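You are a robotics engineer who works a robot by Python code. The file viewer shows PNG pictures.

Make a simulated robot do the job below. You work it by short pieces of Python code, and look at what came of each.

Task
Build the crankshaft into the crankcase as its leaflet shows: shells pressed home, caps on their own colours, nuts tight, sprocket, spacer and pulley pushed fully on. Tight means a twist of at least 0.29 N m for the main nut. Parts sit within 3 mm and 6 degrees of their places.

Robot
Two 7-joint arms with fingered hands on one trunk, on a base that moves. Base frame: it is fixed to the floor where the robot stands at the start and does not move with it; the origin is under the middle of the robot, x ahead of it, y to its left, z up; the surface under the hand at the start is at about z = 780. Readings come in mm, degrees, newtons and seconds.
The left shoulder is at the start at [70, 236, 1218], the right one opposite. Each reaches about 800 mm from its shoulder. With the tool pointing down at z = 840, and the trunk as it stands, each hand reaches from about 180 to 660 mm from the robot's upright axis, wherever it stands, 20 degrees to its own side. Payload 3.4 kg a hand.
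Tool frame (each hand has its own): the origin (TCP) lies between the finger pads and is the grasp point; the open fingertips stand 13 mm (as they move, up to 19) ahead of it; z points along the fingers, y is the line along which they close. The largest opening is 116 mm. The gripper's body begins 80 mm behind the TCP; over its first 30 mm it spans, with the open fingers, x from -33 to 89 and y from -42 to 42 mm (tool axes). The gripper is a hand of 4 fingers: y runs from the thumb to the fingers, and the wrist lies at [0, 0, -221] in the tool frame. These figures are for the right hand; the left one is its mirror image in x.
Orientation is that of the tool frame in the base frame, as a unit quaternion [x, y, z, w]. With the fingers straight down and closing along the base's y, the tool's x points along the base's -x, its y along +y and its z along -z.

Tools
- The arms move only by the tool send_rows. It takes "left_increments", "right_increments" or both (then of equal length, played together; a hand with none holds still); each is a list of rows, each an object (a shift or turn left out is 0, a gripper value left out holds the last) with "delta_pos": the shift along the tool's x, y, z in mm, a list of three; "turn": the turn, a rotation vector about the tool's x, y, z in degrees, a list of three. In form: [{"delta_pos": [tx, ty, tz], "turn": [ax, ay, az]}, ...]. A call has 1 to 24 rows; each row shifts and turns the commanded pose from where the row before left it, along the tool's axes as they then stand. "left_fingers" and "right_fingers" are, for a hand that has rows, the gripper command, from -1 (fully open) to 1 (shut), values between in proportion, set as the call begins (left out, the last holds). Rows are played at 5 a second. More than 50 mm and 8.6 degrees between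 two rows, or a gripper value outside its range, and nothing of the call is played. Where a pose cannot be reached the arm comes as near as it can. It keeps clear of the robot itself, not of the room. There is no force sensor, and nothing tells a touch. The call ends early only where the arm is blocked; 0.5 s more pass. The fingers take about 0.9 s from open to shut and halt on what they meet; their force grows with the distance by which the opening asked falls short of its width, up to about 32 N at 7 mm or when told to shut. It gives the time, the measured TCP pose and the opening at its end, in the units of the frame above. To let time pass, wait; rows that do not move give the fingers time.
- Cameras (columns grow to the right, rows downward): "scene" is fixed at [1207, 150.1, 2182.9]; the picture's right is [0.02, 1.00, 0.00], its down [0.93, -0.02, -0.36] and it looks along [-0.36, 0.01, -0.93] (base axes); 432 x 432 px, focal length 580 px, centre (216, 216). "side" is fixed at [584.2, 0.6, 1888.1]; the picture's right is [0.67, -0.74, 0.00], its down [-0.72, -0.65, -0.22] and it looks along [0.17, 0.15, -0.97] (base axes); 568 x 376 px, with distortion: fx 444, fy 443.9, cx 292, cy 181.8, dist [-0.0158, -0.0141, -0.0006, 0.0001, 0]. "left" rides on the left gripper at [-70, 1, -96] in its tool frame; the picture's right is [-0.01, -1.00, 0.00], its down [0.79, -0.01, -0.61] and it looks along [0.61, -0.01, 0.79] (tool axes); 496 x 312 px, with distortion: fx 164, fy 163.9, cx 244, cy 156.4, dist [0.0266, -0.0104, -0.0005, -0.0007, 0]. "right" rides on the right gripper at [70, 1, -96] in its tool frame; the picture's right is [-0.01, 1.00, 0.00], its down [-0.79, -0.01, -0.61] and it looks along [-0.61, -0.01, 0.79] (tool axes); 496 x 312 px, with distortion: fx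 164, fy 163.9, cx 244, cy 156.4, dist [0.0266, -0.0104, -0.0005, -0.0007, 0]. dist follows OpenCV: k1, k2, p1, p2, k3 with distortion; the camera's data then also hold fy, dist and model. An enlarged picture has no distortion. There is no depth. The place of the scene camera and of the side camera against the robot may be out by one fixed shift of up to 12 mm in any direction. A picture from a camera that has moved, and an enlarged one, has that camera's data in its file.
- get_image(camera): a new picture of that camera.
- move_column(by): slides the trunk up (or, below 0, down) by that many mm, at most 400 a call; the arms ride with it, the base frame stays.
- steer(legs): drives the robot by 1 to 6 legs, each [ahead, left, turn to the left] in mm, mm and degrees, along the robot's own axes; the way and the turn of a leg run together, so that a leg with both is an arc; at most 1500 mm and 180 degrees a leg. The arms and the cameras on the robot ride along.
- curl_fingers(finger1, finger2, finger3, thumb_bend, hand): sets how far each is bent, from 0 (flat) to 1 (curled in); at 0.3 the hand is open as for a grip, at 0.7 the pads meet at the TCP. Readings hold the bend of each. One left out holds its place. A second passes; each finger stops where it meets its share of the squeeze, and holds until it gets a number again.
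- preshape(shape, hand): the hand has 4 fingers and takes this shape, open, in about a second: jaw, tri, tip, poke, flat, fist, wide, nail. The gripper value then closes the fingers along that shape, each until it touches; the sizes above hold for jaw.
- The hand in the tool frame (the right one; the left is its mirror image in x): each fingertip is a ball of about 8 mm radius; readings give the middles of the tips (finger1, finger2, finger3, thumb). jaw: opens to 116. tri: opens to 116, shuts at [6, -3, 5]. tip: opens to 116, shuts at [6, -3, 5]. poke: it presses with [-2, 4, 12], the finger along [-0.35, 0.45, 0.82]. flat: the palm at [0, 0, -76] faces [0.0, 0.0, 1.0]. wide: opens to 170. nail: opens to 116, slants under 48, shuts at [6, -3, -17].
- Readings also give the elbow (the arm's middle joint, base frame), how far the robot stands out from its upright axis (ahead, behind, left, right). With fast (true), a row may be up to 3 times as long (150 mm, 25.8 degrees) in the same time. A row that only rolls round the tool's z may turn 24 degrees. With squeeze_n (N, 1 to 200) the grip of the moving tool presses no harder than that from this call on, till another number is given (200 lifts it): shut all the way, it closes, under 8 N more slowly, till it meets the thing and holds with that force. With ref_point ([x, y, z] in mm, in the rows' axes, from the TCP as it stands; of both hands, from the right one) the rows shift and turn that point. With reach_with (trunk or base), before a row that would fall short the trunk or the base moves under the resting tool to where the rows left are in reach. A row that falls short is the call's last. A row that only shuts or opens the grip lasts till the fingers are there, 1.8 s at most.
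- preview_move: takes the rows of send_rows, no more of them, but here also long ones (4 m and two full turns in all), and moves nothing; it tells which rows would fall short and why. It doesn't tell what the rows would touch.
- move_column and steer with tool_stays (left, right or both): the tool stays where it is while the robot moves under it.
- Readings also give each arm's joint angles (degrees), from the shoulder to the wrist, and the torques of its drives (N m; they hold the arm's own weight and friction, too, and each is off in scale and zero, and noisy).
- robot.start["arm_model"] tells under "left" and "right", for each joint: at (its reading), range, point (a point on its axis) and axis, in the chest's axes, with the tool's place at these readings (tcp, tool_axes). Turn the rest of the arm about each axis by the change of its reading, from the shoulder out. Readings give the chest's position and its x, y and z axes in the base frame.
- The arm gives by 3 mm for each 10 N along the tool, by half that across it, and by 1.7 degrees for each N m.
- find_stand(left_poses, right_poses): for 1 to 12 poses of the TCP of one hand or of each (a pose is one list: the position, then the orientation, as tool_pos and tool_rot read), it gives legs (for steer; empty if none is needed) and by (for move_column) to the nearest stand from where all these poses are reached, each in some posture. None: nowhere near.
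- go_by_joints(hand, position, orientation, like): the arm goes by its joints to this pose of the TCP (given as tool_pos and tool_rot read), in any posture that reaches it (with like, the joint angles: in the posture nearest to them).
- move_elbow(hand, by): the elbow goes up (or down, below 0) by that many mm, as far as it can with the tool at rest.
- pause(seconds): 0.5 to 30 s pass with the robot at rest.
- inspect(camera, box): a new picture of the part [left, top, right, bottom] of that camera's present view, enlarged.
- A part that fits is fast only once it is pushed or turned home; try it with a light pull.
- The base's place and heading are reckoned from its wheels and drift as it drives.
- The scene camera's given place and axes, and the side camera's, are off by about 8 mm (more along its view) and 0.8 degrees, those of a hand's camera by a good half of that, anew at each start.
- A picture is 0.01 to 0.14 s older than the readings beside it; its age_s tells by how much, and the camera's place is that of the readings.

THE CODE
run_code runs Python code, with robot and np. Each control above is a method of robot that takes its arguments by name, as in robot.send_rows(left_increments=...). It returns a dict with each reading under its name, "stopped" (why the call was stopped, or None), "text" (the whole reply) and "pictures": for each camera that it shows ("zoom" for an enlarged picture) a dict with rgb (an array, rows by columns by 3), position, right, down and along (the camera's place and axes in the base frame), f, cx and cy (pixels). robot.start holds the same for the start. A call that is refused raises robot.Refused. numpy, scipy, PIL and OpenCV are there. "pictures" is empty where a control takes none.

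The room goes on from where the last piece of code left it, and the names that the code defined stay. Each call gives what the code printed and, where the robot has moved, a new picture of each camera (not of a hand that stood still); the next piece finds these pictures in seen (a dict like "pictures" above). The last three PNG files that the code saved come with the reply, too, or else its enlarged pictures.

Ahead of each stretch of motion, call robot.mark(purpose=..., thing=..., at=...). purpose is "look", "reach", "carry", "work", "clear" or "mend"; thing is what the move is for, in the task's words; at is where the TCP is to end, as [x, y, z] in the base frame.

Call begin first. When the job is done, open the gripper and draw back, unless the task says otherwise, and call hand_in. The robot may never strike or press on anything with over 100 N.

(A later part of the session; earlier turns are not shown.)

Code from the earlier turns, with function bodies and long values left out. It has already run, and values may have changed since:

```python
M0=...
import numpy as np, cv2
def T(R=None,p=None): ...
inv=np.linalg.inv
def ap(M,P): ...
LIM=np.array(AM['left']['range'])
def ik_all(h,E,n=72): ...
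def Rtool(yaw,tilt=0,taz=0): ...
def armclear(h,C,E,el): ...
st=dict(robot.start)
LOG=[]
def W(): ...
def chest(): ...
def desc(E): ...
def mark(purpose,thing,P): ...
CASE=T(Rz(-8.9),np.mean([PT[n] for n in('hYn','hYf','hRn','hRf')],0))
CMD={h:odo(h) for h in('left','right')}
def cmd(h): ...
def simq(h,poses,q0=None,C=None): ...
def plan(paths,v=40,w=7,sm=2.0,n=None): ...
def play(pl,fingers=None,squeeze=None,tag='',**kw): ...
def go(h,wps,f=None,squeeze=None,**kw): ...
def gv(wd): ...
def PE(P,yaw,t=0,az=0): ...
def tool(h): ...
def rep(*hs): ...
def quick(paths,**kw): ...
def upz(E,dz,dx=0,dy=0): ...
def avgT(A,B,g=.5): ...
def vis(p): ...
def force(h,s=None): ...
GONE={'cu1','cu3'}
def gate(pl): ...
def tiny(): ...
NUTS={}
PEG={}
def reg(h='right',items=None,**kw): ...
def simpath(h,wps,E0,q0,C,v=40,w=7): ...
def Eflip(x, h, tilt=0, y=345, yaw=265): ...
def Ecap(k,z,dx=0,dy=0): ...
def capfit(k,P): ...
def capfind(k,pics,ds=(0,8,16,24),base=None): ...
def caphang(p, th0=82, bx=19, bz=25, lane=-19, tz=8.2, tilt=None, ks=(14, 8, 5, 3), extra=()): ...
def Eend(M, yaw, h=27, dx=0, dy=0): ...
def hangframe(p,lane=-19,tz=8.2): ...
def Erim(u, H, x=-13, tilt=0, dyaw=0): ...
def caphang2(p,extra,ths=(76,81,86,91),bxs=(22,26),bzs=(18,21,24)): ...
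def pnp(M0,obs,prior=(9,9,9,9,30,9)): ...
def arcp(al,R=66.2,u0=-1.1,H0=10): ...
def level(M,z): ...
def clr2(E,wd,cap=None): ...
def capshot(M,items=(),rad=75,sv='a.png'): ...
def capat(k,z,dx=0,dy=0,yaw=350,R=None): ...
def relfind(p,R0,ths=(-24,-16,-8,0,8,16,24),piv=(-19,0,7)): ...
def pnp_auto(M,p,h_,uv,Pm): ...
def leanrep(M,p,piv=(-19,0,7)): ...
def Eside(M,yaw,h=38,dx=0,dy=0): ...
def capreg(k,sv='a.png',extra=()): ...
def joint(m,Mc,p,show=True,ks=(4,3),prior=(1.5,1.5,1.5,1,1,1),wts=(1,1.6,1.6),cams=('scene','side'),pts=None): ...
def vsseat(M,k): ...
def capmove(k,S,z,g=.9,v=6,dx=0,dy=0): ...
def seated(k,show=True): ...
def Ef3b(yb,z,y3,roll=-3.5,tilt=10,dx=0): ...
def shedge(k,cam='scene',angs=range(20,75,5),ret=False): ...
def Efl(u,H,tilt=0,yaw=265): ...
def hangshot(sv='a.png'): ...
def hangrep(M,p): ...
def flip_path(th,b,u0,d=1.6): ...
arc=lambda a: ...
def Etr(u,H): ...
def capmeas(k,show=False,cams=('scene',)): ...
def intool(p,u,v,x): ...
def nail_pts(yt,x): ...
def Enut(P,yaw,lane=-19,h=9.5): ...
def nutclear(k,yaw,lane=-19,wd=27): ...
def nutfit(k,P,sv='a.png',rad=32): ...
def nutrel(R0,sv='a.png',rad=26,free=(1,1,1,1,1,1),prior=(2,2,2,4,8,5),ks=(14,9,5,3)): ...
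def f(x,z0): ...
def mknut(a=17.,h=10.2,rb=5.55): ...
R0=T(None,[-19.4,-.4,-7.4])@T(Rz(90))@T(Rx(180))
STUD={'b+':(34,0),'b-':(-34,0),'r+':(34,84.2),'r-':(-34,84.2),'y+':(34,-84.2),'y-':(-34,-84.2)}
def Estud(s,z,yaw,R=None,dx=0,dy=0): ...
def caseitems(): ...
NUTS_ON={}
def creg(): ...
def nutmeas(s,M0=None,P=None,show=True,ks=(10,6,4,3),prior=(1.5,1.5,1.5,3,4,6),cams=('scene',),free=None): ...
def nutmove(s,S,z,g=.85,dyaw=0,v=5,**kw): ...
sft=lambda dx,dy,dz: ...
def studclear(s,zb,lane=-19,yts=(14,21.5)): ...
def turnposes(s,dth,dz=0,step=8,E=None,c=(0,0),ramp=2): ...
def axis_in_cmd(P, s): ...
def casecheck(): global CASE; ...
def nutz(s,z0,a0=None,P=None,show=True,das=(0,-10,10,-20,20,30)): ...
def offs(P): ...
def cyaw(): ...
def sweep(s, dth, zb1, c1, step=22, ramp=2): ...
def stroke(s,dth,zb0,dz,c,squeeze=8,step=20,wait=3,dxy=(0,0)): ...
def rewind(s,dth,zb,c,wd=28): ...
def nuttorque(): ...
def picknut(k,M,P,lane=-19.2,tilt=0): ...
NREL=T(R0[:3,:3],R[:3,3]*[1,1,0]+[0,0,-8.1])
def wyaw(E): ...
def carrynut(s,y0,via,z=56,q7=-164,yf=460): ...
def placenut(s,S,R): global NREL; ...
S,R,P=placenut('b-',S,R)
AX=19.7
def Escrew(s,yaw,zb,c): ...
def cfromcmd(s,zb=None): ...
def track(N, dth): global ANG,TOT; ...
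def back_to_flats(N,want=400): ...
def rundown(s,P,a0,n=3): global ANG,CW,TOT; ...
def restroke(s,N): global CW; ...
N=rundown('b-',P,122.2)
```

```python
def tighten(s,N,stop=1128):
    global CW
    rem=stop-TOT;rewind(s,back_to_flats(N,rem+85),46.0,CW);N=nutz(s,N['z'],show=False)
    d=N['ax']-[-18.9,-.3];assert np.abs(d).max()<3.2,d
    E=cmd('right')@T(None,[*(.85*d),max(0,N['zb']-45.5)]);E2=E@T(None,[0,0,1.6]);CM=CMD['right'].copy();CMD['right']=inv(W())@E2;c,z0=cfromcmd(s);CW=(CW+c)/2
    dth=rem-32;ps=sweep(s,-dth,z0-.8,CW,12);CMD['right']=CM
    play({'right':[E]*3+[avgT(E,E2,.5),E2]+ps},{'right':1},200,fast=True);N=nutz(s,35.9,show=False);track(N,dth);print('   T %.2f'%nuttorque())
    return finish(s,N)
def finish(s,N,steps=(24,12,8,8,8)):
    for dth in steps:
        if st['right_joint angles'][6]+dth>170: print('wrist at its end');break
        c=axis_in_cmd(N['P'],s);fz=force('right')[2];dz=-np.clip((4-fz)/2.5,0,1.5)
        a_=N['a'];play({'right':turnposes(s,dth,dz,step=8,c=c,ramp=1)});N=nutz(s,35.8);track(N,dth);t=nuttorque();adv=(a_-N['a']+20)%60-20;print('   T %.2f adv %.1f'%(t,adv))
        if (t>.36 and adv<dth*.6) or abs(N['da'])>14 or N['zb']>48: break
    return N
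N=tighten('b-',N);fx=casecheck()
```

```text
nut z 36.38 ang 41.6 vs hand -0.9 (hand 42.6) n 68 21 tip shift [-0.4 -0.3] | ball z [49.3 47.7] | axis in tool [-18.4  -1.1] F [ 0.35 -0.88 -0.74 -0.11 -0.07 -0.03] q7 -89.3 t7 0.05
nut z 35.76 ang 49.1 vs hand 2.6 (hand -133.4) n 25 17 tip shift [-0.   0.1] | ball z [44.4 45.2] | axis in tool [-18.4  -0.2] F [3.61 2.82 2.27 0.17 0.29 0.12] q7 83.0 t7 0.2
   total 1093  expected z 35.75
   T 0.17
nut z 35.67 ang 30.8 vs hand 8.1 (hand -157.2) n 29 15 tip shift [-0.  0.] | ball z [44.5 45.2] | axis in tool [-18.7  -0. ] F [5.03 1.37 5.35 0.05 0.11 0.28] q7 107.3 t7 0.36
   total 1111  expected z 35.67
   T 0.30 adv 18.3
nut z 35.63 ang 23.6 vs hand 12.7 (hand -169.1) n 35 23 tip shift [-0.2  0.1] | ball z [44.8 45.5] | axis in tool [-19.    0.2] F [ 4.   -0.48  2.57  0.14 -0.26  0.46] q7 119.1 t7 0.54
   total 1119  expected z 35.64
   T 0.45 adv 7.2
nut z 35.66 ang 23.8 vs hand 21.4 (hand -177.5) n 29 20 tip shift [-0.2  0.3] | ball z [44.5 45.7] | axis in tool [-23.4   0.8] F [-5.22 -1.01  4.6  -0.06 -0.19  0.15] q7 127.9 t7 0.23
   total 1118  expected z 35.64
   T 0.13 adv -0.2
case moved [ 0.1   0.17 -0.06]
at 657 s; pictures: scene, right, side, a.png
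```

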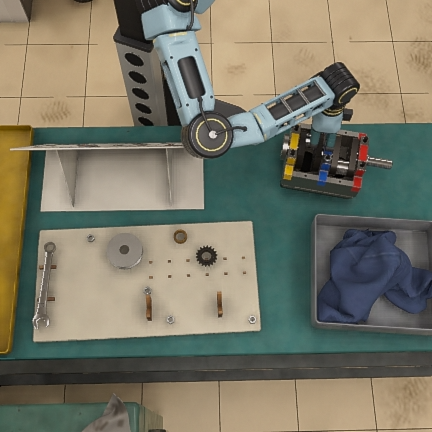

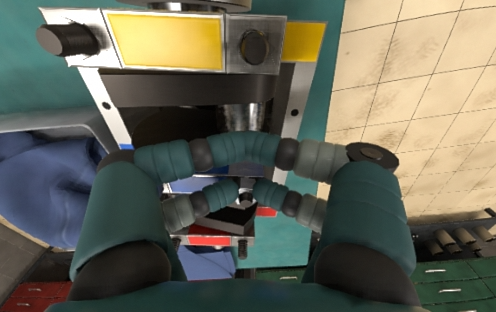

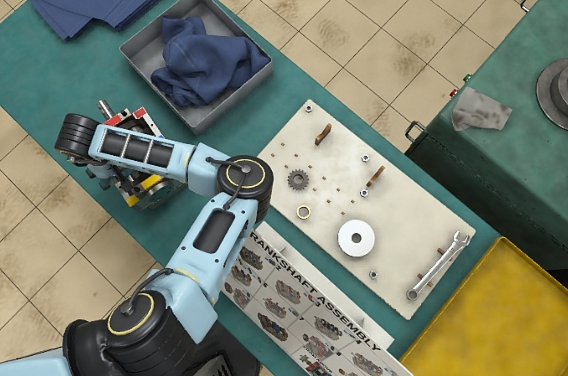

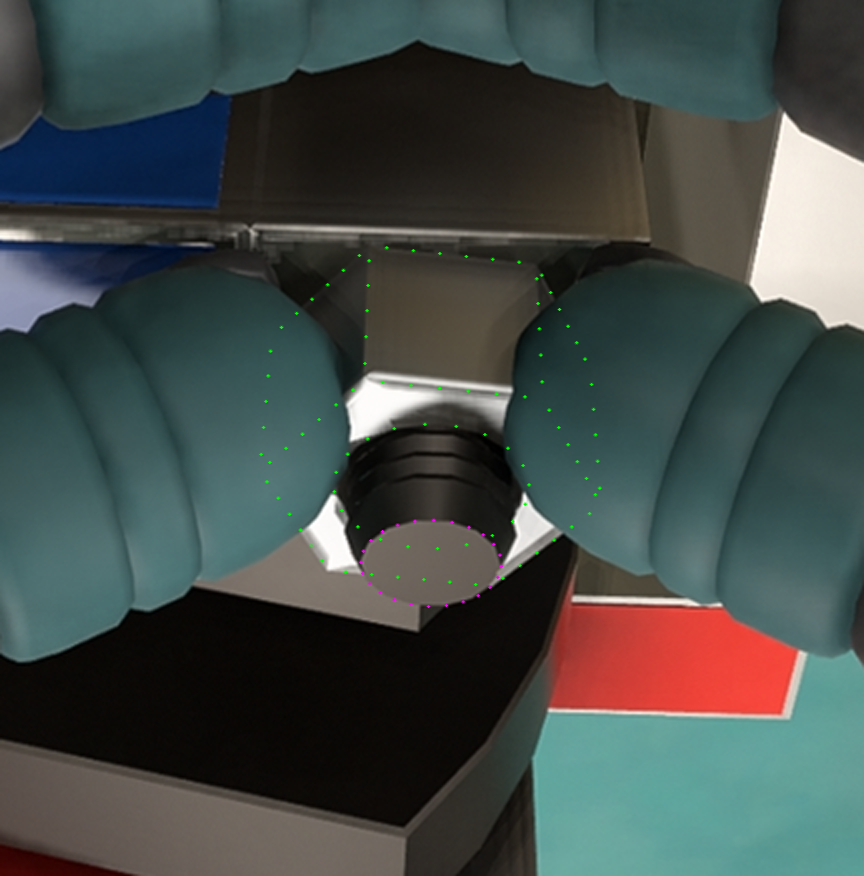

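```python
NUTS_ON['b-']=23.8
def finish(s,N,steps=(24,10,6,6,6)):
    for dth in steps:
        if st['right_joint angles'][6]+dth>170: print('wrist at its end');break
        c=axis_in_cmd(N['P'],s);fz=force('right')[2];dz=-np.clip((4-fz)/2.5,0,1.5)
        a_=N['a'];play({'right':turnposes(s,dth,dz,step=8,c=c,ramp=1)});N=nutz(s,35.8);track(N,dth);t=nuttorque();adv=(a_-N['a']+20)%60-20;print('   T %.2f adv %.1f'%(t,adv))
        if t>.41 or abs(N['da'])>15 or N['zb']>48: break
    return N
q0=np.array(st['right_joint angles']);Ec=cmd('right')
for dz in(-110,-150):
    C=T(None,[0,0,dz])@chest();print('dz',dz)
    E1=upz(Ec,55);qa=simq('right',[upz(Ec,x) for x in(10,30,55)])[-1][0];qa=simq('right',[upz(E1,0)]*8,qa,C)[-1][0]
    for k,yw,s in(('n3',388.2,'r+'),('n5',423.3,'r-'),('n5',183.3,'r-'),('n5',363.3,'r-')):
        G=Enut(NUTS[k][:3,3],yw);y0=wyaw(Ec)%360;print(k,yw,nutclear(k,yw),end=' ')
        wp=[PE([600,430,990],y0+(yw-y0)*.25),PE([760,300,970],y0+(yw-y0)*.6),upz(G,90),G];q1=simpath('right',wp,E1,qa,C)
        q2=simpath('right',[upz(G,70),PE([780,320,975],yw+(470-yw)*.33),PE([680,460,990],yw+(470-yw)*.66),Estud(s,70,470),Estud(s,40,470)],G,q1,C)
tiny()
```

```text
dz -110
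n3 388.2 ('rest25', 8.3) 36 leaf 64 err 16.8 end [ 114   98 -145   64  -82   60 -172] [ 652.  -18. 1150.] margin [51 43  2 33 60  4  0]
21 leaf 96 err 16.4 end [  93   45 -100   90  -91   83 -172] [ 642.  225. 1189.] margin [41 44  0 51 72 22  0]
n5 423.3 ('rest196', 7.8) 41 leaf 64 err 44.3 end [  90   77 -125   72  -91   54 -169] [ 676.   76. 1165.] margin [53 55  5 33 60  3  3]
19 leaf 124 err 43.3 end [  93   37  -98   87  -89   83 -169] [ 620.  258. 1188.] margin [28 60  1 43 71 24  3]
n5 183.3 ('rest196', 19.4) 17 leaf 64 err 2.0 end [  59   51  -49    8 -108   73   17] [ 650.  177. 1100.] margin [108  55  97   6  56   4  42]
46 leaf 73 err 110.9 end [  85  -19 -102    5  -89   95 -170] [ 385.  365. 1156.] margin [79  4 45  3  0  9  2]
n5 363.3 ('h5', 56.4) 32 leaf 64 err 11.0 end [  61   49  -52    9 -108   74 -158] [ 646.  191. 1102.] margin [104  56  93   7  55   4  14]
20 leaf 72 err 7.8 end [  91   37  -96   85  -89   84 -172] [ 619.  261. 1182.] margin [78 60 51  7 54  7  0]
dz -150
n3 388.2 ('rest25', 8.3) 36 leaf 49 err 16.3 end [ 113  102 -133   67  -88   68 -171] [ 646.  -30. 1110.] margin [57 41 14 34 65  1  1]
21 leaf 70 err 21.3 end [  94   45  -93   90  -90   89 -172] [ 642.  226. 1153.] margin [60 44 19 52 72 15  0]
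n5 423.3 ('rest196', 7.8) 41 leaf 49 err 46.2 end [ 110   78 -141   76  -89   58 -169] [ 676.   69. 1146.] margin [42 56  1 34 65  1  3]
19 leaf 98 err 46.1 end [  93   38  -92   87  -89   90 -169] [ 622.  256. 1153.] margin [23 61  1 43 71 15  3]
n5 183.3 ('rest196', 19.4) 17 leaf 37 err 0.0 end [  52   63  -51   31 -102   79   29] [ 665.  121. 1068.] margin [103  56  95  29  62   1  40]
46 leaf 41 err 2.9 end [  88   37  -85   85  -93   94 -172] [ 619.  261. 1134.] margin [81 58 62 32 60  3  0]
n5 363.3 ('h5', 56.4) 32 leaf 41 err 0.9 end [  66   50  -55    9 -108   78 -158] [ 650.  191. 1077.] margin [103  57  92   7  56   1  14]
20 leaf 56 err 103.7 end [  91  -17  -98    4  -88  101 -172] [ 393.  367. 1144.] margin [73  6 49  2 49  7  0]
at 657 s; pictures: z.png
```

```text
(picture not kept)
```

```python
import inspect as _i
print({k:(v[:3,3].round(1),round(np.degrees(np.arctan2(v[1,0],v[0,0])),1)) for k,v in NUTS.items()});print(STUD);print(PEG);print(LIM);print(GONE)
print(st['right_joint angles'],st['left_joint angles']);print(cmd('right').round(2));print(chest().round(3));print(W().round(3));print(CASE.round(3))
print({k:ap(CASE,[*v,50]).round(1) for k,v in STUD.items()})
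print([k for k in st])
p=robot.get_image(camera='scene')['pictures']['scene'];p2=robot.get_image(camera='side')['pictures']['side']
from PIL import Image
Image.fromarray(p['rgb']).resize((1080,1080),Image.LANCZOS).save('a.png');Image.fromarray(p2['rgb']).resize((1420,940),Image.LANCZOS).save('b.png')
```

```text
{'n0': (array([ 718.1, -124.7,  790. ]), np.float64(48.9)), 'n1': (array([855.8,  20.4, 790. ]), np.float64(22.4)), 'n2': (array([838.7,  60.8, 790. ]), np.float64(14.1)), 'n3': (array([927.5,  77. , 790. ]), np.float64(28.2)), 'n4': (array([871.2, 152.6, 790. ]), np.float64(-7.0)), 'n5': (array([931. , 272.5, 790. ]), np.float64(63.3))}
{'b+': (34, 0), 'b-': (-34, 0), 'r+': (34, 84.2), 'r-': (-34, 84.2), 'y+': (34, -84.2), 'y-': (-34, -84.2)}
{'h0': array([821.18,  28.03]), 'g0': array([782.36,  26.8 ]), 'h1': array([819.71,  73.88]), 'g1': array([780.93,  72.84]), 'h2': array([818.22, 120.26]), 'g2': array([779.49, 118.88]), 'h3': array([816.89, 165.9 ]), 'g3': array([778.05, 164.92]), 'h4': array([815.61, 212.28]), 'g4': array([776.61, 210.96]), 'h5': array([814.27, 258.32]), 'g5': array([775.18, 256.99])}
[[ -66.  170.]
 [ -23.  147.]
 [-147.  147.]
 [   2.  144.]
 [-164.  164.]
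 [-115.  115.]
 [-172.  172.]]
{'cu2', 'bcap', 'g3', 'n4', 'cu1', 'g1', 'crank', 'g2', 'ycap', 'n2', 'rcap', 'cu3'}
[44.3, 47.7, -60.5, 106.1, -120.1, 91.1, 127.9] [66.4, 67.3, -43.6, 122.3, 95.6, -115.3, 142.8]
[[ -0.16  -0.99  -0.   508.39]
 [ -0.99   0.16   0.   450.69]
 [ -0.     0.    -1.   921.82]
 [  0.     0.     0.     1.  ]]
[[   0.37   -0.93   -0.    156.87]
 [   0.93    0.37   -0.    117.02]
 [   0.     -0.      1.   1290.69]
 [   0.      0.      0.      1.  ]]
[[ 1.    0.01  0.   -0.44]
 [-0.01  1.   -0.    0.67]
 [-0.    0.    1.   -0.01]
 [ 0.    0.    0.    1.  ]]
[[  0.98   0.2    0.   543.79]
 [ -0.2    0.98  -0.   464.7 ]
 [ -0.     0.     1.   900.08]
 [  0.     0.     0.     1.  ]]
{'b+': array([577.1, 457.7, 950.1]), 'b-': array([510.5, 471.7, 950.1]), 'r+': array([594.3, 540.2, 950.1]), 'r-': array([527.8, 554.1, 950.1]), 'y+': array([559.8, 375.3, 950.1]), 'y-': array([493.3, 389.3, 950.1])}
['stopped', 'text', 'clock', 'left_tool_pos', 'left_tool_rot', 'left_grip_width', 'left_shape', 'left_bend', 'left_fingertips', 'left_joint angles', 'left_joint torques', 'left_elbow', 'right_tool_pos', 'right_tool_rot', 'right_grip_width', 'right_shape', 'right_bend', 'right_fingertips', 'right_joint angles', 'right_joint torques', 'right_elbow', 'trunk travel left (down, up)', 'robot x, y, heading', 'stands out', 'chest position', 'chest axes', 'pictures', 'arm_model', "right joints allow a turn about the tool's z of"]
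at 657 s; pictures: a.png, b.png
```

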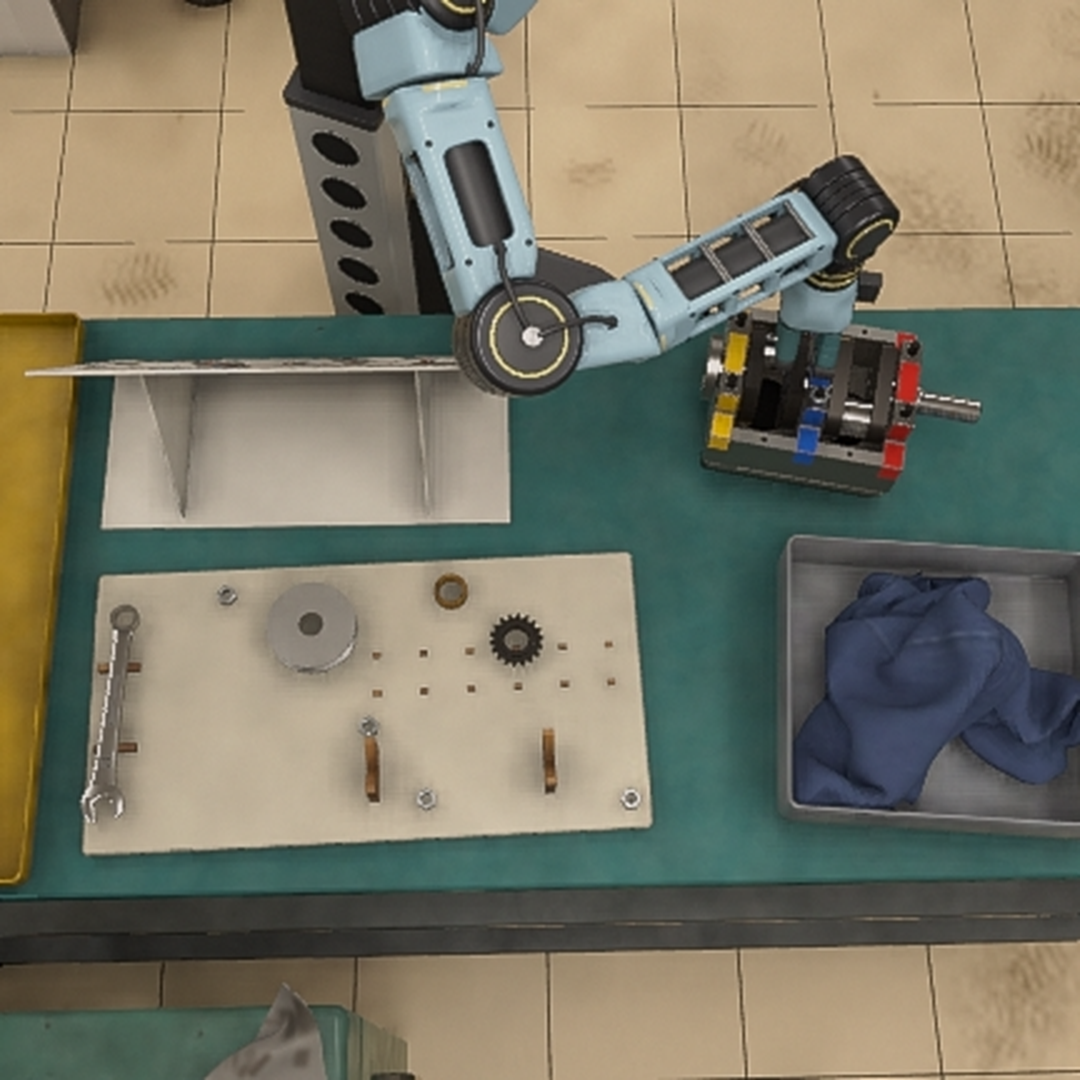

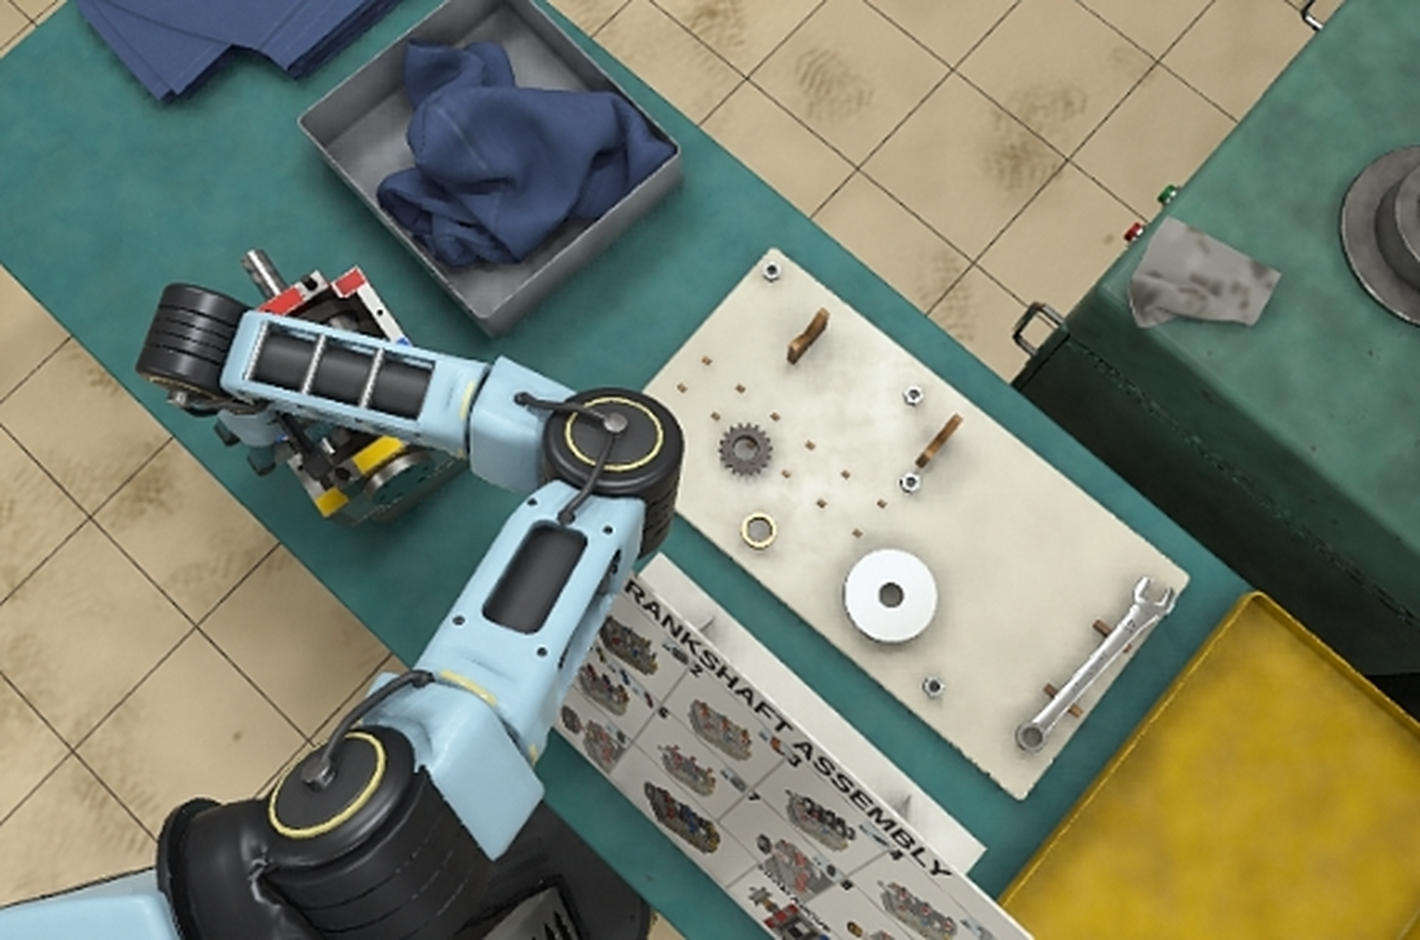

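```python
im=M0['R_all'];print(type(im),getattr(im,'shape',None))
a=im if isinstance(im,np.ndarray) else im['rgb']
I=Image.fromarray(np.clip(a,0,255).astype(np.uint8));print(I.size)
s=min(1,1900/I.size[0]);I.resize((int(I.size[0]*s),int(I.size[1]*s)),Image.LANCZOS).save('a.png')
```

```text
<class 'dict'> None
(1664, 920)
at 657 s; pictures: a.png
```

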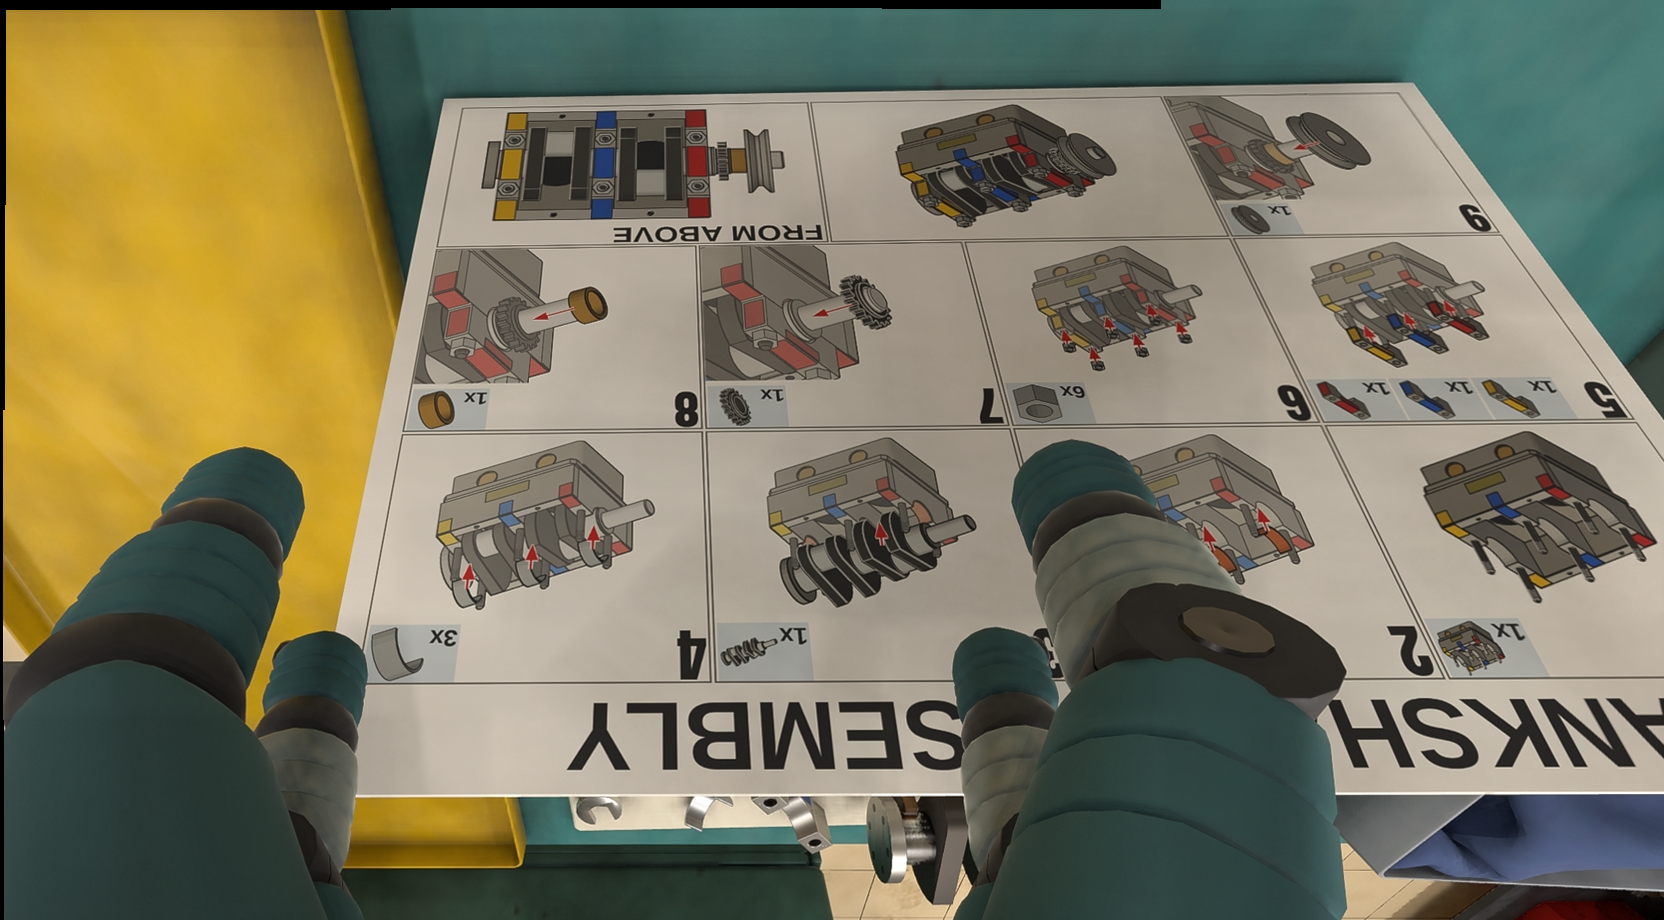

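```python
rep('right')
Ec=cmd('right');y0=wyaw(Ec)%360;print(y0)
for k,yaws in(('n3',(318,328,338)),('n1',(130,136,142,148,154,196,202,208,256,262,268,316,322,328,376,382,388,436,442,448))):
    print(k,[(y,)+nutclear(k,y) for y in yaws])
dzc=75
G=Enut(NUTS['n3'][:3,3],328)
wp=[(upz(Ec,55),14,14),(PE([640,400,1000],y0+45),36,14),(PE([790,260,985],y0+105),36,14),(upz(G,16+dzc),30,14)]
q=simpath('right',wp,Ec,None,chest())
C2=upz(chest(),-dzc);q2=simpath('right',[G],upz(G,16),q,C2)
for s,yf in(('y+',440),('y-',460)):
    wp=[(upz(G,70),16,14),(PE([770,250,965],370),36,14),(PE([620,370,990],420),36,14),(Estud(s,78,yf),36,14),(Estud(s,56,yf),9,14)]
    q3=simpath('right',wp,G,q2,C2)
    E=Estud(s,45,yf);ps=[PE(ap(CASE,[*STUD[s],45]),yf-d)@T(None,-NREL[:3,3]) for d in np.arange(0,330,15)];sq=simq('right',ps,q3,C2)
    print(s,'sweep leaf',round(min(x[3] for x in sq)),'q6',round(max(x[0][5] for x in sq)),'q4',round(max(x[0][3] for x in sq)),np.round(sq[-1][0]))
```

```text
right [507.45 447.65 925.03] yaw 170.8 tilt 0.4 az 46 w 2.3 q [  44   48  -60  106 -120   91  128] elbow [ 632.  167. 1154.] leaf 111 lag [ 3.16  0.44 -3.21  0.22 -0.31 -0.15] t 657.0 cz 1290.7
170.65769042650655
n3 [(318, 'rest25', 19.1), (328, 'rest25', 25.2), (338, 'rest25', 30.3)]
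n1 [(130, 'rest25', 2.1), (136, 'rest25', 0.8), (142, 'rest25', -0.6), (148, 'rest25', -2.0), (154, 'rest25', -3.4), (196, 'rest25', -12.9), (202, 'rest25', -11.0), (208, 'rest25', -9.8), (256, 'rest25', -13.9), (262, 'rest25', -13.0), (268, 'rest25', -12.9), (316, 'rest25', -15.0), (322, 'rest25', -14.5), (328, 'rest25', -15.7), (376, 'rest25', -12.9), (382, 'rest25', -11.0), (388, 'rest25', -9.8), (436, 'h0', -4.1), (442, 'h0', -4.6), (448, 'h0', -4.7)]
24 leaf 111 err 0.0 end [  33   77  -70   32  -64   63 -133] [ 665.   49. 1224.] margin [99 50 76 30 44 18 39]
3 leaf 98 err 0.0 end [  34   72  -70   24  -64   63 -137] [ 662.   65. 1131.] margin [100  71  77  22 100  52  35]
24 leaf 102 err 0.0 end [  45   66  -49  124 -105   98 -140] [ 664.  102. 1135.] margin [99 42 77 19 59 15 32]
y+ sweep leaf 51 q6 107 q4 127 [  22.   58.  -26.  127. -114.  107.  170.]
26 leaf 77 err 0.0 end [  48   56  -54  128 -108  103 -148] [ 651.  144. 1112.] margin [99 42 77 16 56 10 24]
y- sweep leaf 8 q6 115 q4 130 [  25.   46.  -31.  130. -121.  115.  158.]
at 657 s; pictures: none, as the robot has not moved
```

```python
print([(y,)+nutclear('n0',y) for y in(109,169,229,289,349)])
Ec=cmd('right')
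for yaw in(169,):
    G=Enut(NUTS['n0'][:3,3],yaw)
    wp=[(upz(Ec,55),14,14),(PE([640,400,1000],170),40,14),(PE([800,230,1000],170),40,14),(PE([800,10,930],170),40,14),(upz(G,60,12,15),30,14),(upz(G,16),12,14)]
    q=simpath('right',wp,Ec,None,chest())
    for s,yf in(('y+',440),('y-',460)):
        wp=[(upz(G,70,10,10),16,14),(PE([800,10,930],230),36,14),(PE([800,230,990],320),36,14),(PE([640,370,990],400),36,14),(Estud(s,78,yf),36,14),(Estud(s,56,yf),9,14)]
        q3=simpath('right',wp,G,q,chest())
        ps=[PE(ap(CASE,[*STUD[s],45]),yf-d)@T(None,-NREL[:3,3]) for d in np.arange(0,330,15)];sq=simq('right',ps,q3,chest())
        print(s,'sweep leaf',round(min(x[3] for x in sq)),'q6',round(max(x[0][5] for x in sq)),'q4',round(max(x[0][3] for x in sq)),np.round(sq[-1][0]))
# how the real elbow has gone in the turning strokes so far
for tag,t,s_ in LOG[-40:]:
    print(tag,t,np.round(s_['right_joint angles']).astype(int),np.round(s_['right_elbow']))
```

```text
[(109, 'pul', 15.9), (169, 'spanner', 29.4), (229, 'pul', 3.4), (289, 'pul', -9.1), (349, 'pul', 2.4)]
32 leaf 87 err 0.0 end [  48  102 -147   81   26   18  -45] [ 637.  -50. 1300.] margin [99 26  0 35 44 18 44]
30 leaf 86 err 0.0 end [ -53  137   20  120  -83   42 -135] [ 635.  195. 1394.] margin [13 10  0 23 81 65 36]
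y+ sweep leaf 198 q6 40 q4 122 [-49. 147.   9. 119. -68.  29. 169.]
31 leaf 86 err 0.0 end [ -57  146   27  123  -86   41 -139] [ 610.  236. 1397.] margin [ 9  1  0 19 78 65 31]
y- sweep leaf 223 q6 42 q4 125 [-56. 147.  22. 123. -83.  37. 171.]
 stand1 [  67   54  -85   93 -104   77  -26] [ 654.  186. 1225.]
 stand1 [  65   56  -83   94 -105   78    3] [ 659.  179. 1219.]
 stand1 [  63   58  -81   97 -106   78   34] [ 659.  169. 1218.]
 stand1 [  63   59  -82   99 -106   78   65] [ 660.  160. 1222.]
 stand1 [  61   59  -79  101 -107   79   96] [ 660.  156. 1216.]
 stand1 [  60   59  -78  102 -108   79  114] [ 660.  158. 1213.]
 stand1 [  59   58  -76  102 -109   80  132] [ 661.  159. 1210.]
 stand1 [  60   58  -78  103 -109   80  149] [ 656.  160. 1209.]
 stand1 [  59   56  -76  102 -109   82  166] [ 655.  163. 1204.]
 stand1 [  65   58  -82   97 -105   78   37] [ 661.  165. 1222.]
 stand1 [  64   58  -82   97 -105   78   37] [ 660.  164. 1221.]
 stand1 [  63   59  -81   98 -106   78   52] [ 661.  159. 1220.]
 stand1 [  62   59  -80   99 -106   78   68] [ 660.  157. 1217.]
 stand1 [  61   60  -79  101 -107   79   84] [ 661.  155. 1215.]
 stand1 [  64   59  -82   99 -105   78   61] [ 660.  161. 1222.]
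 stand1 [  64   59  -82   99 -105   78   60] [ 659.  163. 1220.]
 stand1 [  63   60  -82  100 -106   78   73] [ 664.  156. 1220.]
 stand1 [  62   60  -81  101 -107   78   86] [ 665.  154. 1217.]
 stand1 [  65   63  -78  105 -104   83   86] [ 670.  142. 1231.]
 stand1 [  47   80 -102   56  -58   42   38] [ 666.   52. 1237.]
 stand1 [  44   77 -102   51  -53   41   34] [ 668.   61. 1221.]
 stand1 [  44   77 -102   51  -53   41   34] [ 668.   61. 1221.]
 stand1 [  48   84 -101   60  -61   43   39] [ 666.   40. 1244.]
 stand1 [ 59  88 -76 103 -95  74 -48] [ 666.   38. 1278.]
 stand1 [  70   48  -87  105 -107   82 -164] [ 643.  213. 1221.]
 stand1 [  69   48  -87  106 -107   82 -163] [ 644.  211. 1222.]
 stand1 [  69   48  -87  105 -108   81 -164] [ 642.  211. 1218.]
 stand1 [  68   48  -88  104 -108   80 -164] [ 642.  212. 1214.]
 stand1 [  42   44  -56  105 -123   95  156] [ 619.  182. 1142.]
 stand1 [  66   46  -85  102 -109   81 -140] [ 637.  219. 1209.]
 stand1 [  58   45  -74   96 -112   86  -27] [ 633.  211. 1186.]
 stand1 [  42   44  -56  106 -123   95  158] [ 616.  182. 1139.]
 stand1 [  66   46  -85  102 -109   82 -139] [ 640.  214. 1210.]
 stand1 [  60   46  -75   96 -111   84  -26] [ 635.  208. 1192.]
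 stand1 [  42   44  -57  105 -122   94  159] [ 619.  182. 1145.]
 stand1 [  64   44  -81   97 -110   83  -89] [ 629.  222. 1201.]
 stand1 [  49   50  -65  104 -117   88   83] [ 638.  179. 1170.]
 stand1 [  47   49  -63  106 -118   90  107] [ 633.  174. 1164.]
 stand1 [  45   48  -61  106 -119   91  119] [ 631.  176. 1157.]
 stand1 [  44   48  -60  106 -120   91  128] [ 631.  173. 1154.]
at 657 s; pictures: none, as the robot has not moved
```

```python
for tag,t,s_ in LOG:
    p=s_['right_tool_pos']
    if p[1]<0 and p[0]>650: print(tag,t,s_['clock'],np.round(p),np.round(s_['right_joint angles']).astype(int),np.round(s_['right_elbow']),s_['chest position'][2])
G=Enut(NUTS['n0'][:3,3],169)
s=ik_all('right',inv(chest())@G,36)
for r_ in s:
    if r_[5]>0: print(np.round(r_[:7]).astype(int),np.round(ap(chest(),r_[7:])),round(armclear('right',chest(),G,r_[7:])))
```

```text
stand1 14.7 [847. -28. 841.] [  74   95 -148   61  -29   34   -6] [ 650.  -15. 1298.] 1318.9
 stand1 15.9 [849. -27. 812.] [  56   83 -147   52    3   34  -23] [ 664.   26. 1270.] 1318.9
 stand1 17.4 [849. -27. 812.] [  56   83 -147   53    2   34  -23] [ 664.   26. 1270.] 1318.9
 stand1 18.3 [849. -27. 812.] [  56   83 -147   53    2   34  -23] [ 664.   26. 1270.] 1318.9
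 stand1 20.0 [843. -29. 909.] [  51  110 -113   75  -50   40    6] [ 630.  -51. 1351.] 1315.7
 stand1 20.9 [843. -29. 909.] [  51  110 -113   75  -49   40    6] [ 629.  -50. 1351.] 1315.7
 stand1 22.8 [851. -22. 878.] [  54  102 -120   67  -42   38    1] [ 642.  -29. 1324.] 1315.7
 stand1 24.3 [851. -29. 886.] [  63  104 -130   63  -25   42  -15] [ 638.  -42. 1324.] 1315.7
 stand1 25.2 [851. -30. 886.] [  63  104 -130   63  -25   42  -15] [ 638.  -42. 1324.] 1315.7
 stand1 28.8 [850. -24. 833.] [  56   87 -148   52   14   41  -35] [ 664.   11. 1280.] 1317.4
 stand1 30.2 [848. -18. 810.] [  42   81 -140   47   25   42  -38] [ 661.   25. 1256.] 1315.0
 stand1 31.3 [848. -18. 809.] [  42   81 -140   47   25   42  -38] [ 658.   27. 1255.] 1315.0
 stand1 33.2 [850. -22. 853.] [  46   93 -128   57    1   40  -28] [ 656.   -6. 1303.] 1317.6
 stand1 73.9 [ 706. -212.  850.] [ -11   78 -109   61   62   26  -78] [ 638.  -18. 1317.] 1397.4
 stand1 76.0 [ 706. -216.  808.] [ -11   66 -112   43   55   29  -65] [ 611.  -21. 1265.] 1397.5
 stand1 76.9 [ 707. -216.  808.] [ -11   66 -112   43   55   28  -65] [ 612.  -23. 1265.] 1397.5
 stand1 77.8 [ 707. -216.  808.] [ -11   66 -112   43   55   28  -65] [ 612.  -23. 1265.] 1397.4
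 stand1 79.5 [ 706. -208.  855.] [ -10   80 -108   63   58   24  -75] [ 643.  -13. 1326.] 1397.4
 stand1 101.6 [ 869. -164. 1074.] [  32  111 -114   55  -17   52  -12] [ 633.  -40. 1454.] 1399.1
col stand1 104.8 [ 870. -164.  884.] [  35  111 -115   54  -20   53  -11] [ 632.  -45. 1263.] 1210.4
 stand1 106.3 [ 866. -169.  838.] [  41  103 -128   49  -11   49  -15] [ 644.  -36. 1229.] 1210.4
 stand1 107.7 [ 867. -171.  810.] [  47   96 -145   44    4   49  -21] [ 651.  -19. 1200.] 1210.4
 stand1 108.7 [ 867. -169.  810.] [  38   95 -138   44    7   49  -22] [ 651.  -20. 1200.] 1210.4
 stand1 113.9 [ 869. -169.  809.] [  38   95 -138   44    7   48  -22] [ 651.  -20. 1200.] 1210.5
 stand1 115.2 [ 871. -187.  820.] [  34   91 -148   38   24   54  -29] [ 653.  -16. 1187.] 1209.5
 stand1 116.6 [ 873. -190.  816.] [  23   86 -148   33   36   57  -31] [ 654.   -5. 1172.] 1210.7
 stand1 118.1 [ 874. -191.  816.] [  23   86 -148   33   36   57  -31] [ 652.   -6. 1170.] 1210.6
 stand1 120.0 [ 873. -188.  816.] [  26   88 -147   35   32   56  -30] [ 652.   -8. 1176.] 1210.7
 stand1 121.4 [ 873. -178.  824.] [  33   94 -139   40   14   52  -25] [ 650.  -16. 1198.] 1210.7
 stand1 123.3 [ 877. -153.  824.] [  26   94 -130   41   17   53  -26] [ 654.  -16. 1202.] 1213.2
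 stand1 124.7 [ 877. -156.  807.] [  20   87 -137   34   33   57  -30] [ 654.   -7. 1175.] 1213.2
 stand1 125.8 [ 877. -157.  807.] [  22   89 -136   37   29   55  -29] [ 654.   -9. 1179.] 1213.1
 stand1 126.7 [ 877. -157.  807.] [  22   89 -136   36   29   55  -29] [ 654.   -9. 1179.] 1213.1
col stand1 128.6 [ 877. -157.  927.] [  19   88 -132   36   29   55  -30] [ 653.   -8. 1297.] 1331.8
to g1 stand1 243.5 [ 791. -180.  835.] [  84  132 -142   78  -81   22  -57] [ 543. -136. 1284.] 1288.4
 stand1 245.1 [ 790. -176.  811.] [  92  132 -147   74  -84   22  -56] [ 543. -138. 1261.] 1290.2
 stand1 245.6 [ 790. -176.  813.] [  91  132 -147   75  -84   22  -56] [ 543. -138. 1263.] 1290.2
curl stand1 247.1 [ 790. -176.  813.] [  91  132 -147   75  -84   22  -56] [ 543. -138. 1263.] 1290.2
wait stand1 247.6 [ 790. -176.  813.] [  91  132 -147   75  -84   22  -56] [ 543. -138. 1263.] 1290.2
wait stand1 248.1 [ 790. -176.  813.] [  91  132 -147   75  -84   22  -56] [ 543. -138. 1263.] 1290.2
 stand1 250.0 [ 789. -176.  865.] [  78  135 -135   84  -83   25  -54] [ 533. -143. 1307.] 1290.2
to g2 stand1 282.7 [ 920. -122.  836.] [ 125  121 -148   49 -103   46  -40] [ 597.  -74. 1201.] 1293.7
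 stand1 284.2 [ 917. -116.  816.] [ 137  126 -145   45 -114   48  -43] [ 590.  -61. 1170.] 1291.7
 stand1 285.1 [ 918. -117.  814.] [ 138  127 -143   44 -117   50  -44] [ 589.  -58. 1165.] 1291.5
curl stand1 285.9 [ 918. -117.  814.] [ 138  127 -143   44 -117   50  -44] [ 585.  -59. 1163.] 1291.5
wait stand1 286.5 [ 918. -117.  814.] [ 138  127 -143   44 -117   50  -44] [ 585.  -59. 1163.] 1291.5
wait stand1 287.0 [ 918. -117.  814.] [ 138  127 -143   44 -117   50  -44] [ 585.  -59. 1163.] 1291.5
 stand1 288.9 [ 918. -116.  865.] [ 128  129 -130   57 -121   58  -40] [ 570.  -83. 1178.] 1291.8
to ycap stand1 351.0 [ 830. -120.  841.] [ 112  129 -135   59  -88   60  -82] [ 566. -110. 1215.] 1290.2
to bcap stand1 354.3 [938. -28. 844.] [ 137  127 -136   44  -85   49 -140] [ 587.  -63. 1168.] 1292.3
 stand1 356.0 [940. -28. 813.] [ 153  128 -139   31  -91   50 -149] [ 599.  -32. 1146.] 1292.1
curl stand1 357.4 [940. -27. 815.] [ 153  127 -139   30  -91   51 -148] [ 599.  -29. 1147.] 1291.0
 stand1 360.0 [942. -29. 903.] [ 129  130 -122   57  -93   57 -131] [ 572.  -87. 1183.] 1290.3
 stand1 362.2 [942. -31. 817.] [ 150  128 -136   34  -94   50 -142] [ 592.  -37. 1148.] 1290.8
curl stand1 363.1 [939. -31. 819.] [ 150  128 -136   35  -94   50 -142] [ 593.  -38. 1146.] 1291.4
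 stand1 364.4 [941. -31. 832.] [ 145  129 -134   41  -94   51 -138] [ 589.  -51. 1149.] 1292.2
 stand1 366.8 [943. -30. 907.] [ 128  130 -121   59  -96   57 -126] [ 569.  -90. 1181.] 1292.7
 stand1 463.3 [ 833. -122.  842.] [ 109  126 -138   57  -81   57  -83] [ 571. -104. 1228.] 1292.1
 stand1 465.0 [ 834. -121.  808.] [ 125  128 -142   48  -91   60  -86] [ 574.  -90. 1186.] 1291.7
curl stand1 465.9 [ 835. -122.  809.] [ 125  128 -142   48  -91   60  -86] [ 574.  -90. 1186.] 1291.7
 stand1 468.7 [ 811. -120.  907.] [ 101  138 -118   76  -93   67  -75] [ 525. -139. 1247.] 1292.7
[ -57   22   55   78 -118   65   15] [ 443. -136. 1144.] 15
[ -51   18   60   78 -125   70   11] [ 434. -122. 1122.] 9
[ -45   15   66   78 -132   75    7] [ 428. -105. 1101.] 6
[ -39   13   72   78 -139   79    3] [ 426.  -85. 1082.] 4
[ -32   11   78   78 -146   83   -2] [ 427.  -63. 1066.] 4
[ -26   10   85   78 -154   86   -7] [ 432.  -40. 1052.] 0
[ -19   10   91   78 -161   88  -12] [ 440.  -16. 1041.] 0
[ 13  19 121  78 159  87 -41] [ 522.   90. 1044.] 0
[ 19  23 127  78 151  85 -47] [ 543.  103. 1056.] 1
[ 25  27 132  78 144  82 -52] [ 564.  113. 1070.] 6
[ 30  32 137  78 136  78 -56] [ 584.  119. 1088.] 25
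[ 35  37 141  78 129  73 -61] [ 603.  121. 1107.] 44
[ 40  42 146  78 123  69 -64] [ 621.  119. 1128.] 63
[ -63   26   50   78 -111   60   17] [ 456. -146. 1166.] 24
[   4   92 -112   78   53   24  -62] [ 652.  -18. 1275.] 85
[ 101  140 -145   78  -89   42   21] [ 508. -153. 1228.] 53
[ 107  145 -140   78  -97   48   21] [ 489. -155. 1209.] 43
at 657 s; pictures: none, as the robot has not moved
```

```python
Ec=cmd('right');G=Enut(NUTS['n0'][:3,3],169)
mark('clear','main nut',upz(Ec,60)[:3,3])
E1=avgT(Ec,upz(tool('right'),1.),.6)
ps=[E1,upz(E1,1.5),upz(E1,4)]+[upz(E1,z) for z in(12,26,44)]
play({'right':ps},{'right':gv(27)},5);rep('right')
mark('reach','main nut',upz(G,16)[:3,3])
wp=[(upz(cmd('right'),22,25,-10),25,14),(PE([660,390,1000],170),45,14),(PE([800,230,1000],170),45,14),(PE([800,30,935],170),45,14),(upz(G,70,18,22),35,14)]
pl=quick({'right':wp});assert gate(pl)
play(pl);rep('right');casecheck()
```

```text
right [508.28 447.03 969.29] yaw 170.8 tilt 0.2 az 52 w 26.3 q [  47   49  -58  110 -116   97  130] elbow [ 638.  170. 1165.] leaf 124 lag [ 1.73 -0.74 -0.94 -0.03 -0.   -0.1 ] t 658.9 cz 1289.2
right 22 rows; min leaf 113 max err 0.0 end [  58  122 -133   90  -50   26   14] [ 584. -106. 1340.] margin [99 25 14 33 49 18 43]
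right [ 732.2  -120.06  853.22] yaw 169.5 tilt 0.3 az 119 w 26.3 q [  60  123 -133   90  -50   26   13] elbow [ 582. -107. 1343.] leaf 113 lag [-1.22  0.51 -0.72 -0.21 -0.25 -0.47] t 663.8 cz 1291.7
case moved [-0.22  0.2  -0.02]
at 664 s; pictures: scene, right, side, 4973_zoom.png, 4974_zoom.png, 4975_zoom.png
```

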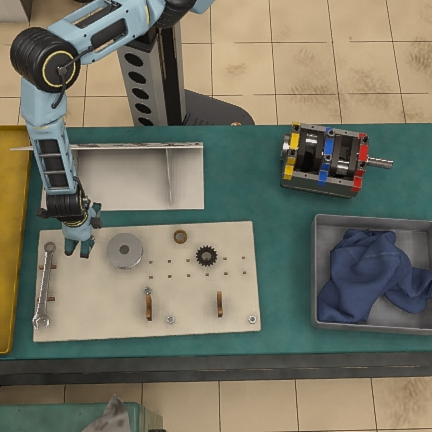

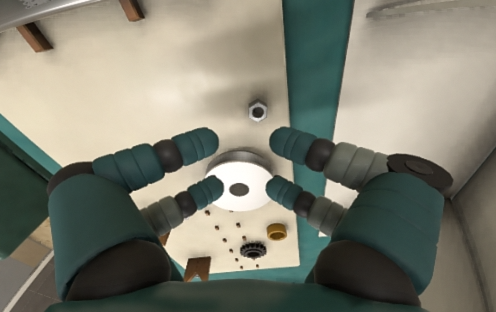

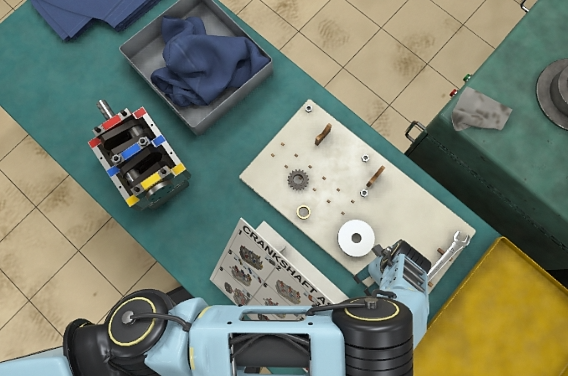

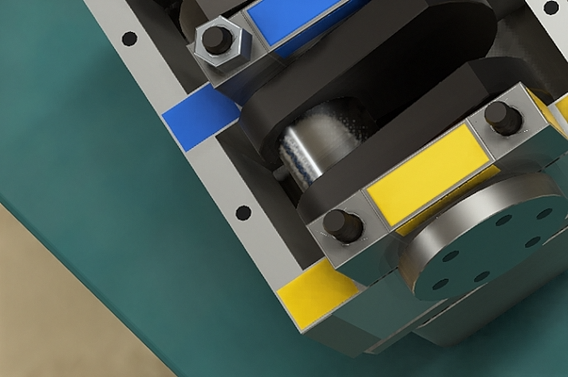

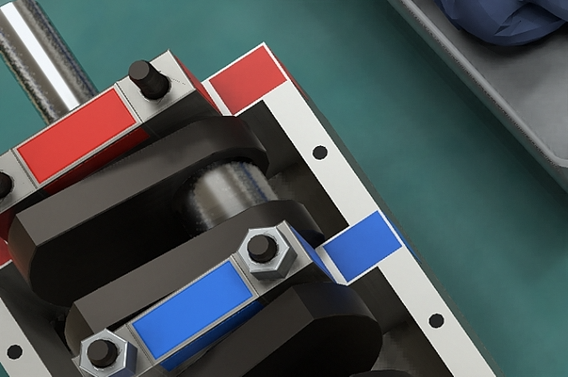

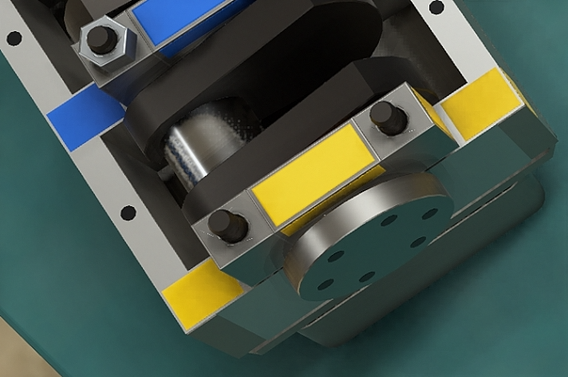

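```python
P=reg(ks=(18,10,6,4,3));M=nutfit('n0',P,rad=24);print(M[:3,3].round(1))
G=Enut(M[:3,3],np.degrees(np.arctan2(M[1,0],M[0,0]))+120);print(desc(G))
D=cmd('right')@inv(vis(P))
pl=quick({'right':[(D@upz(G,40,3,4),16,7),(D@upz(G,15),10,7)]},sm=1.2)
```

```text
shot [ 0.39 -0.2   0.57 -0.63  0.03  0.06] 166 0.25 pegs ['h0', 'h1', 'g1', 'h2', 'g2', 'h3', 'g3'] [-0.4  1.3 -0.8  0.4  0.1 -0.1 -0.1  0.6  0.1 -1.  -0.7  0.1 10.7 13.2]
[ 732.32 -120.48  852.65] yaw 169.4 tilt 0.9 az 155 | read [ 732.2  -120.06  853.22] yaw 169.5 tilt 0.3 az 119 | cmd [ 732.46 -121.35  852.5 ] yaw 169.0 tilt 0.0 az -104
nut change [-0.1 -0.1  0.   0.   0.   1.8] in tool [   7.1   12.3   62.8   -0.     1.2 -151.3]
[ 718.1 -124.8  790. ]
[ 715.01 -143.57  782.5 ] yaw 170.7 tilt 0.0 az 0
right 7 rows; min leaf 72 max err 0.0 end [  91  134 -146   82  -80   34   21] [ 533. -149. 1265.] margin [ 79  13   0  54  84  81 151]
at 664 s; pictures: a.png
```

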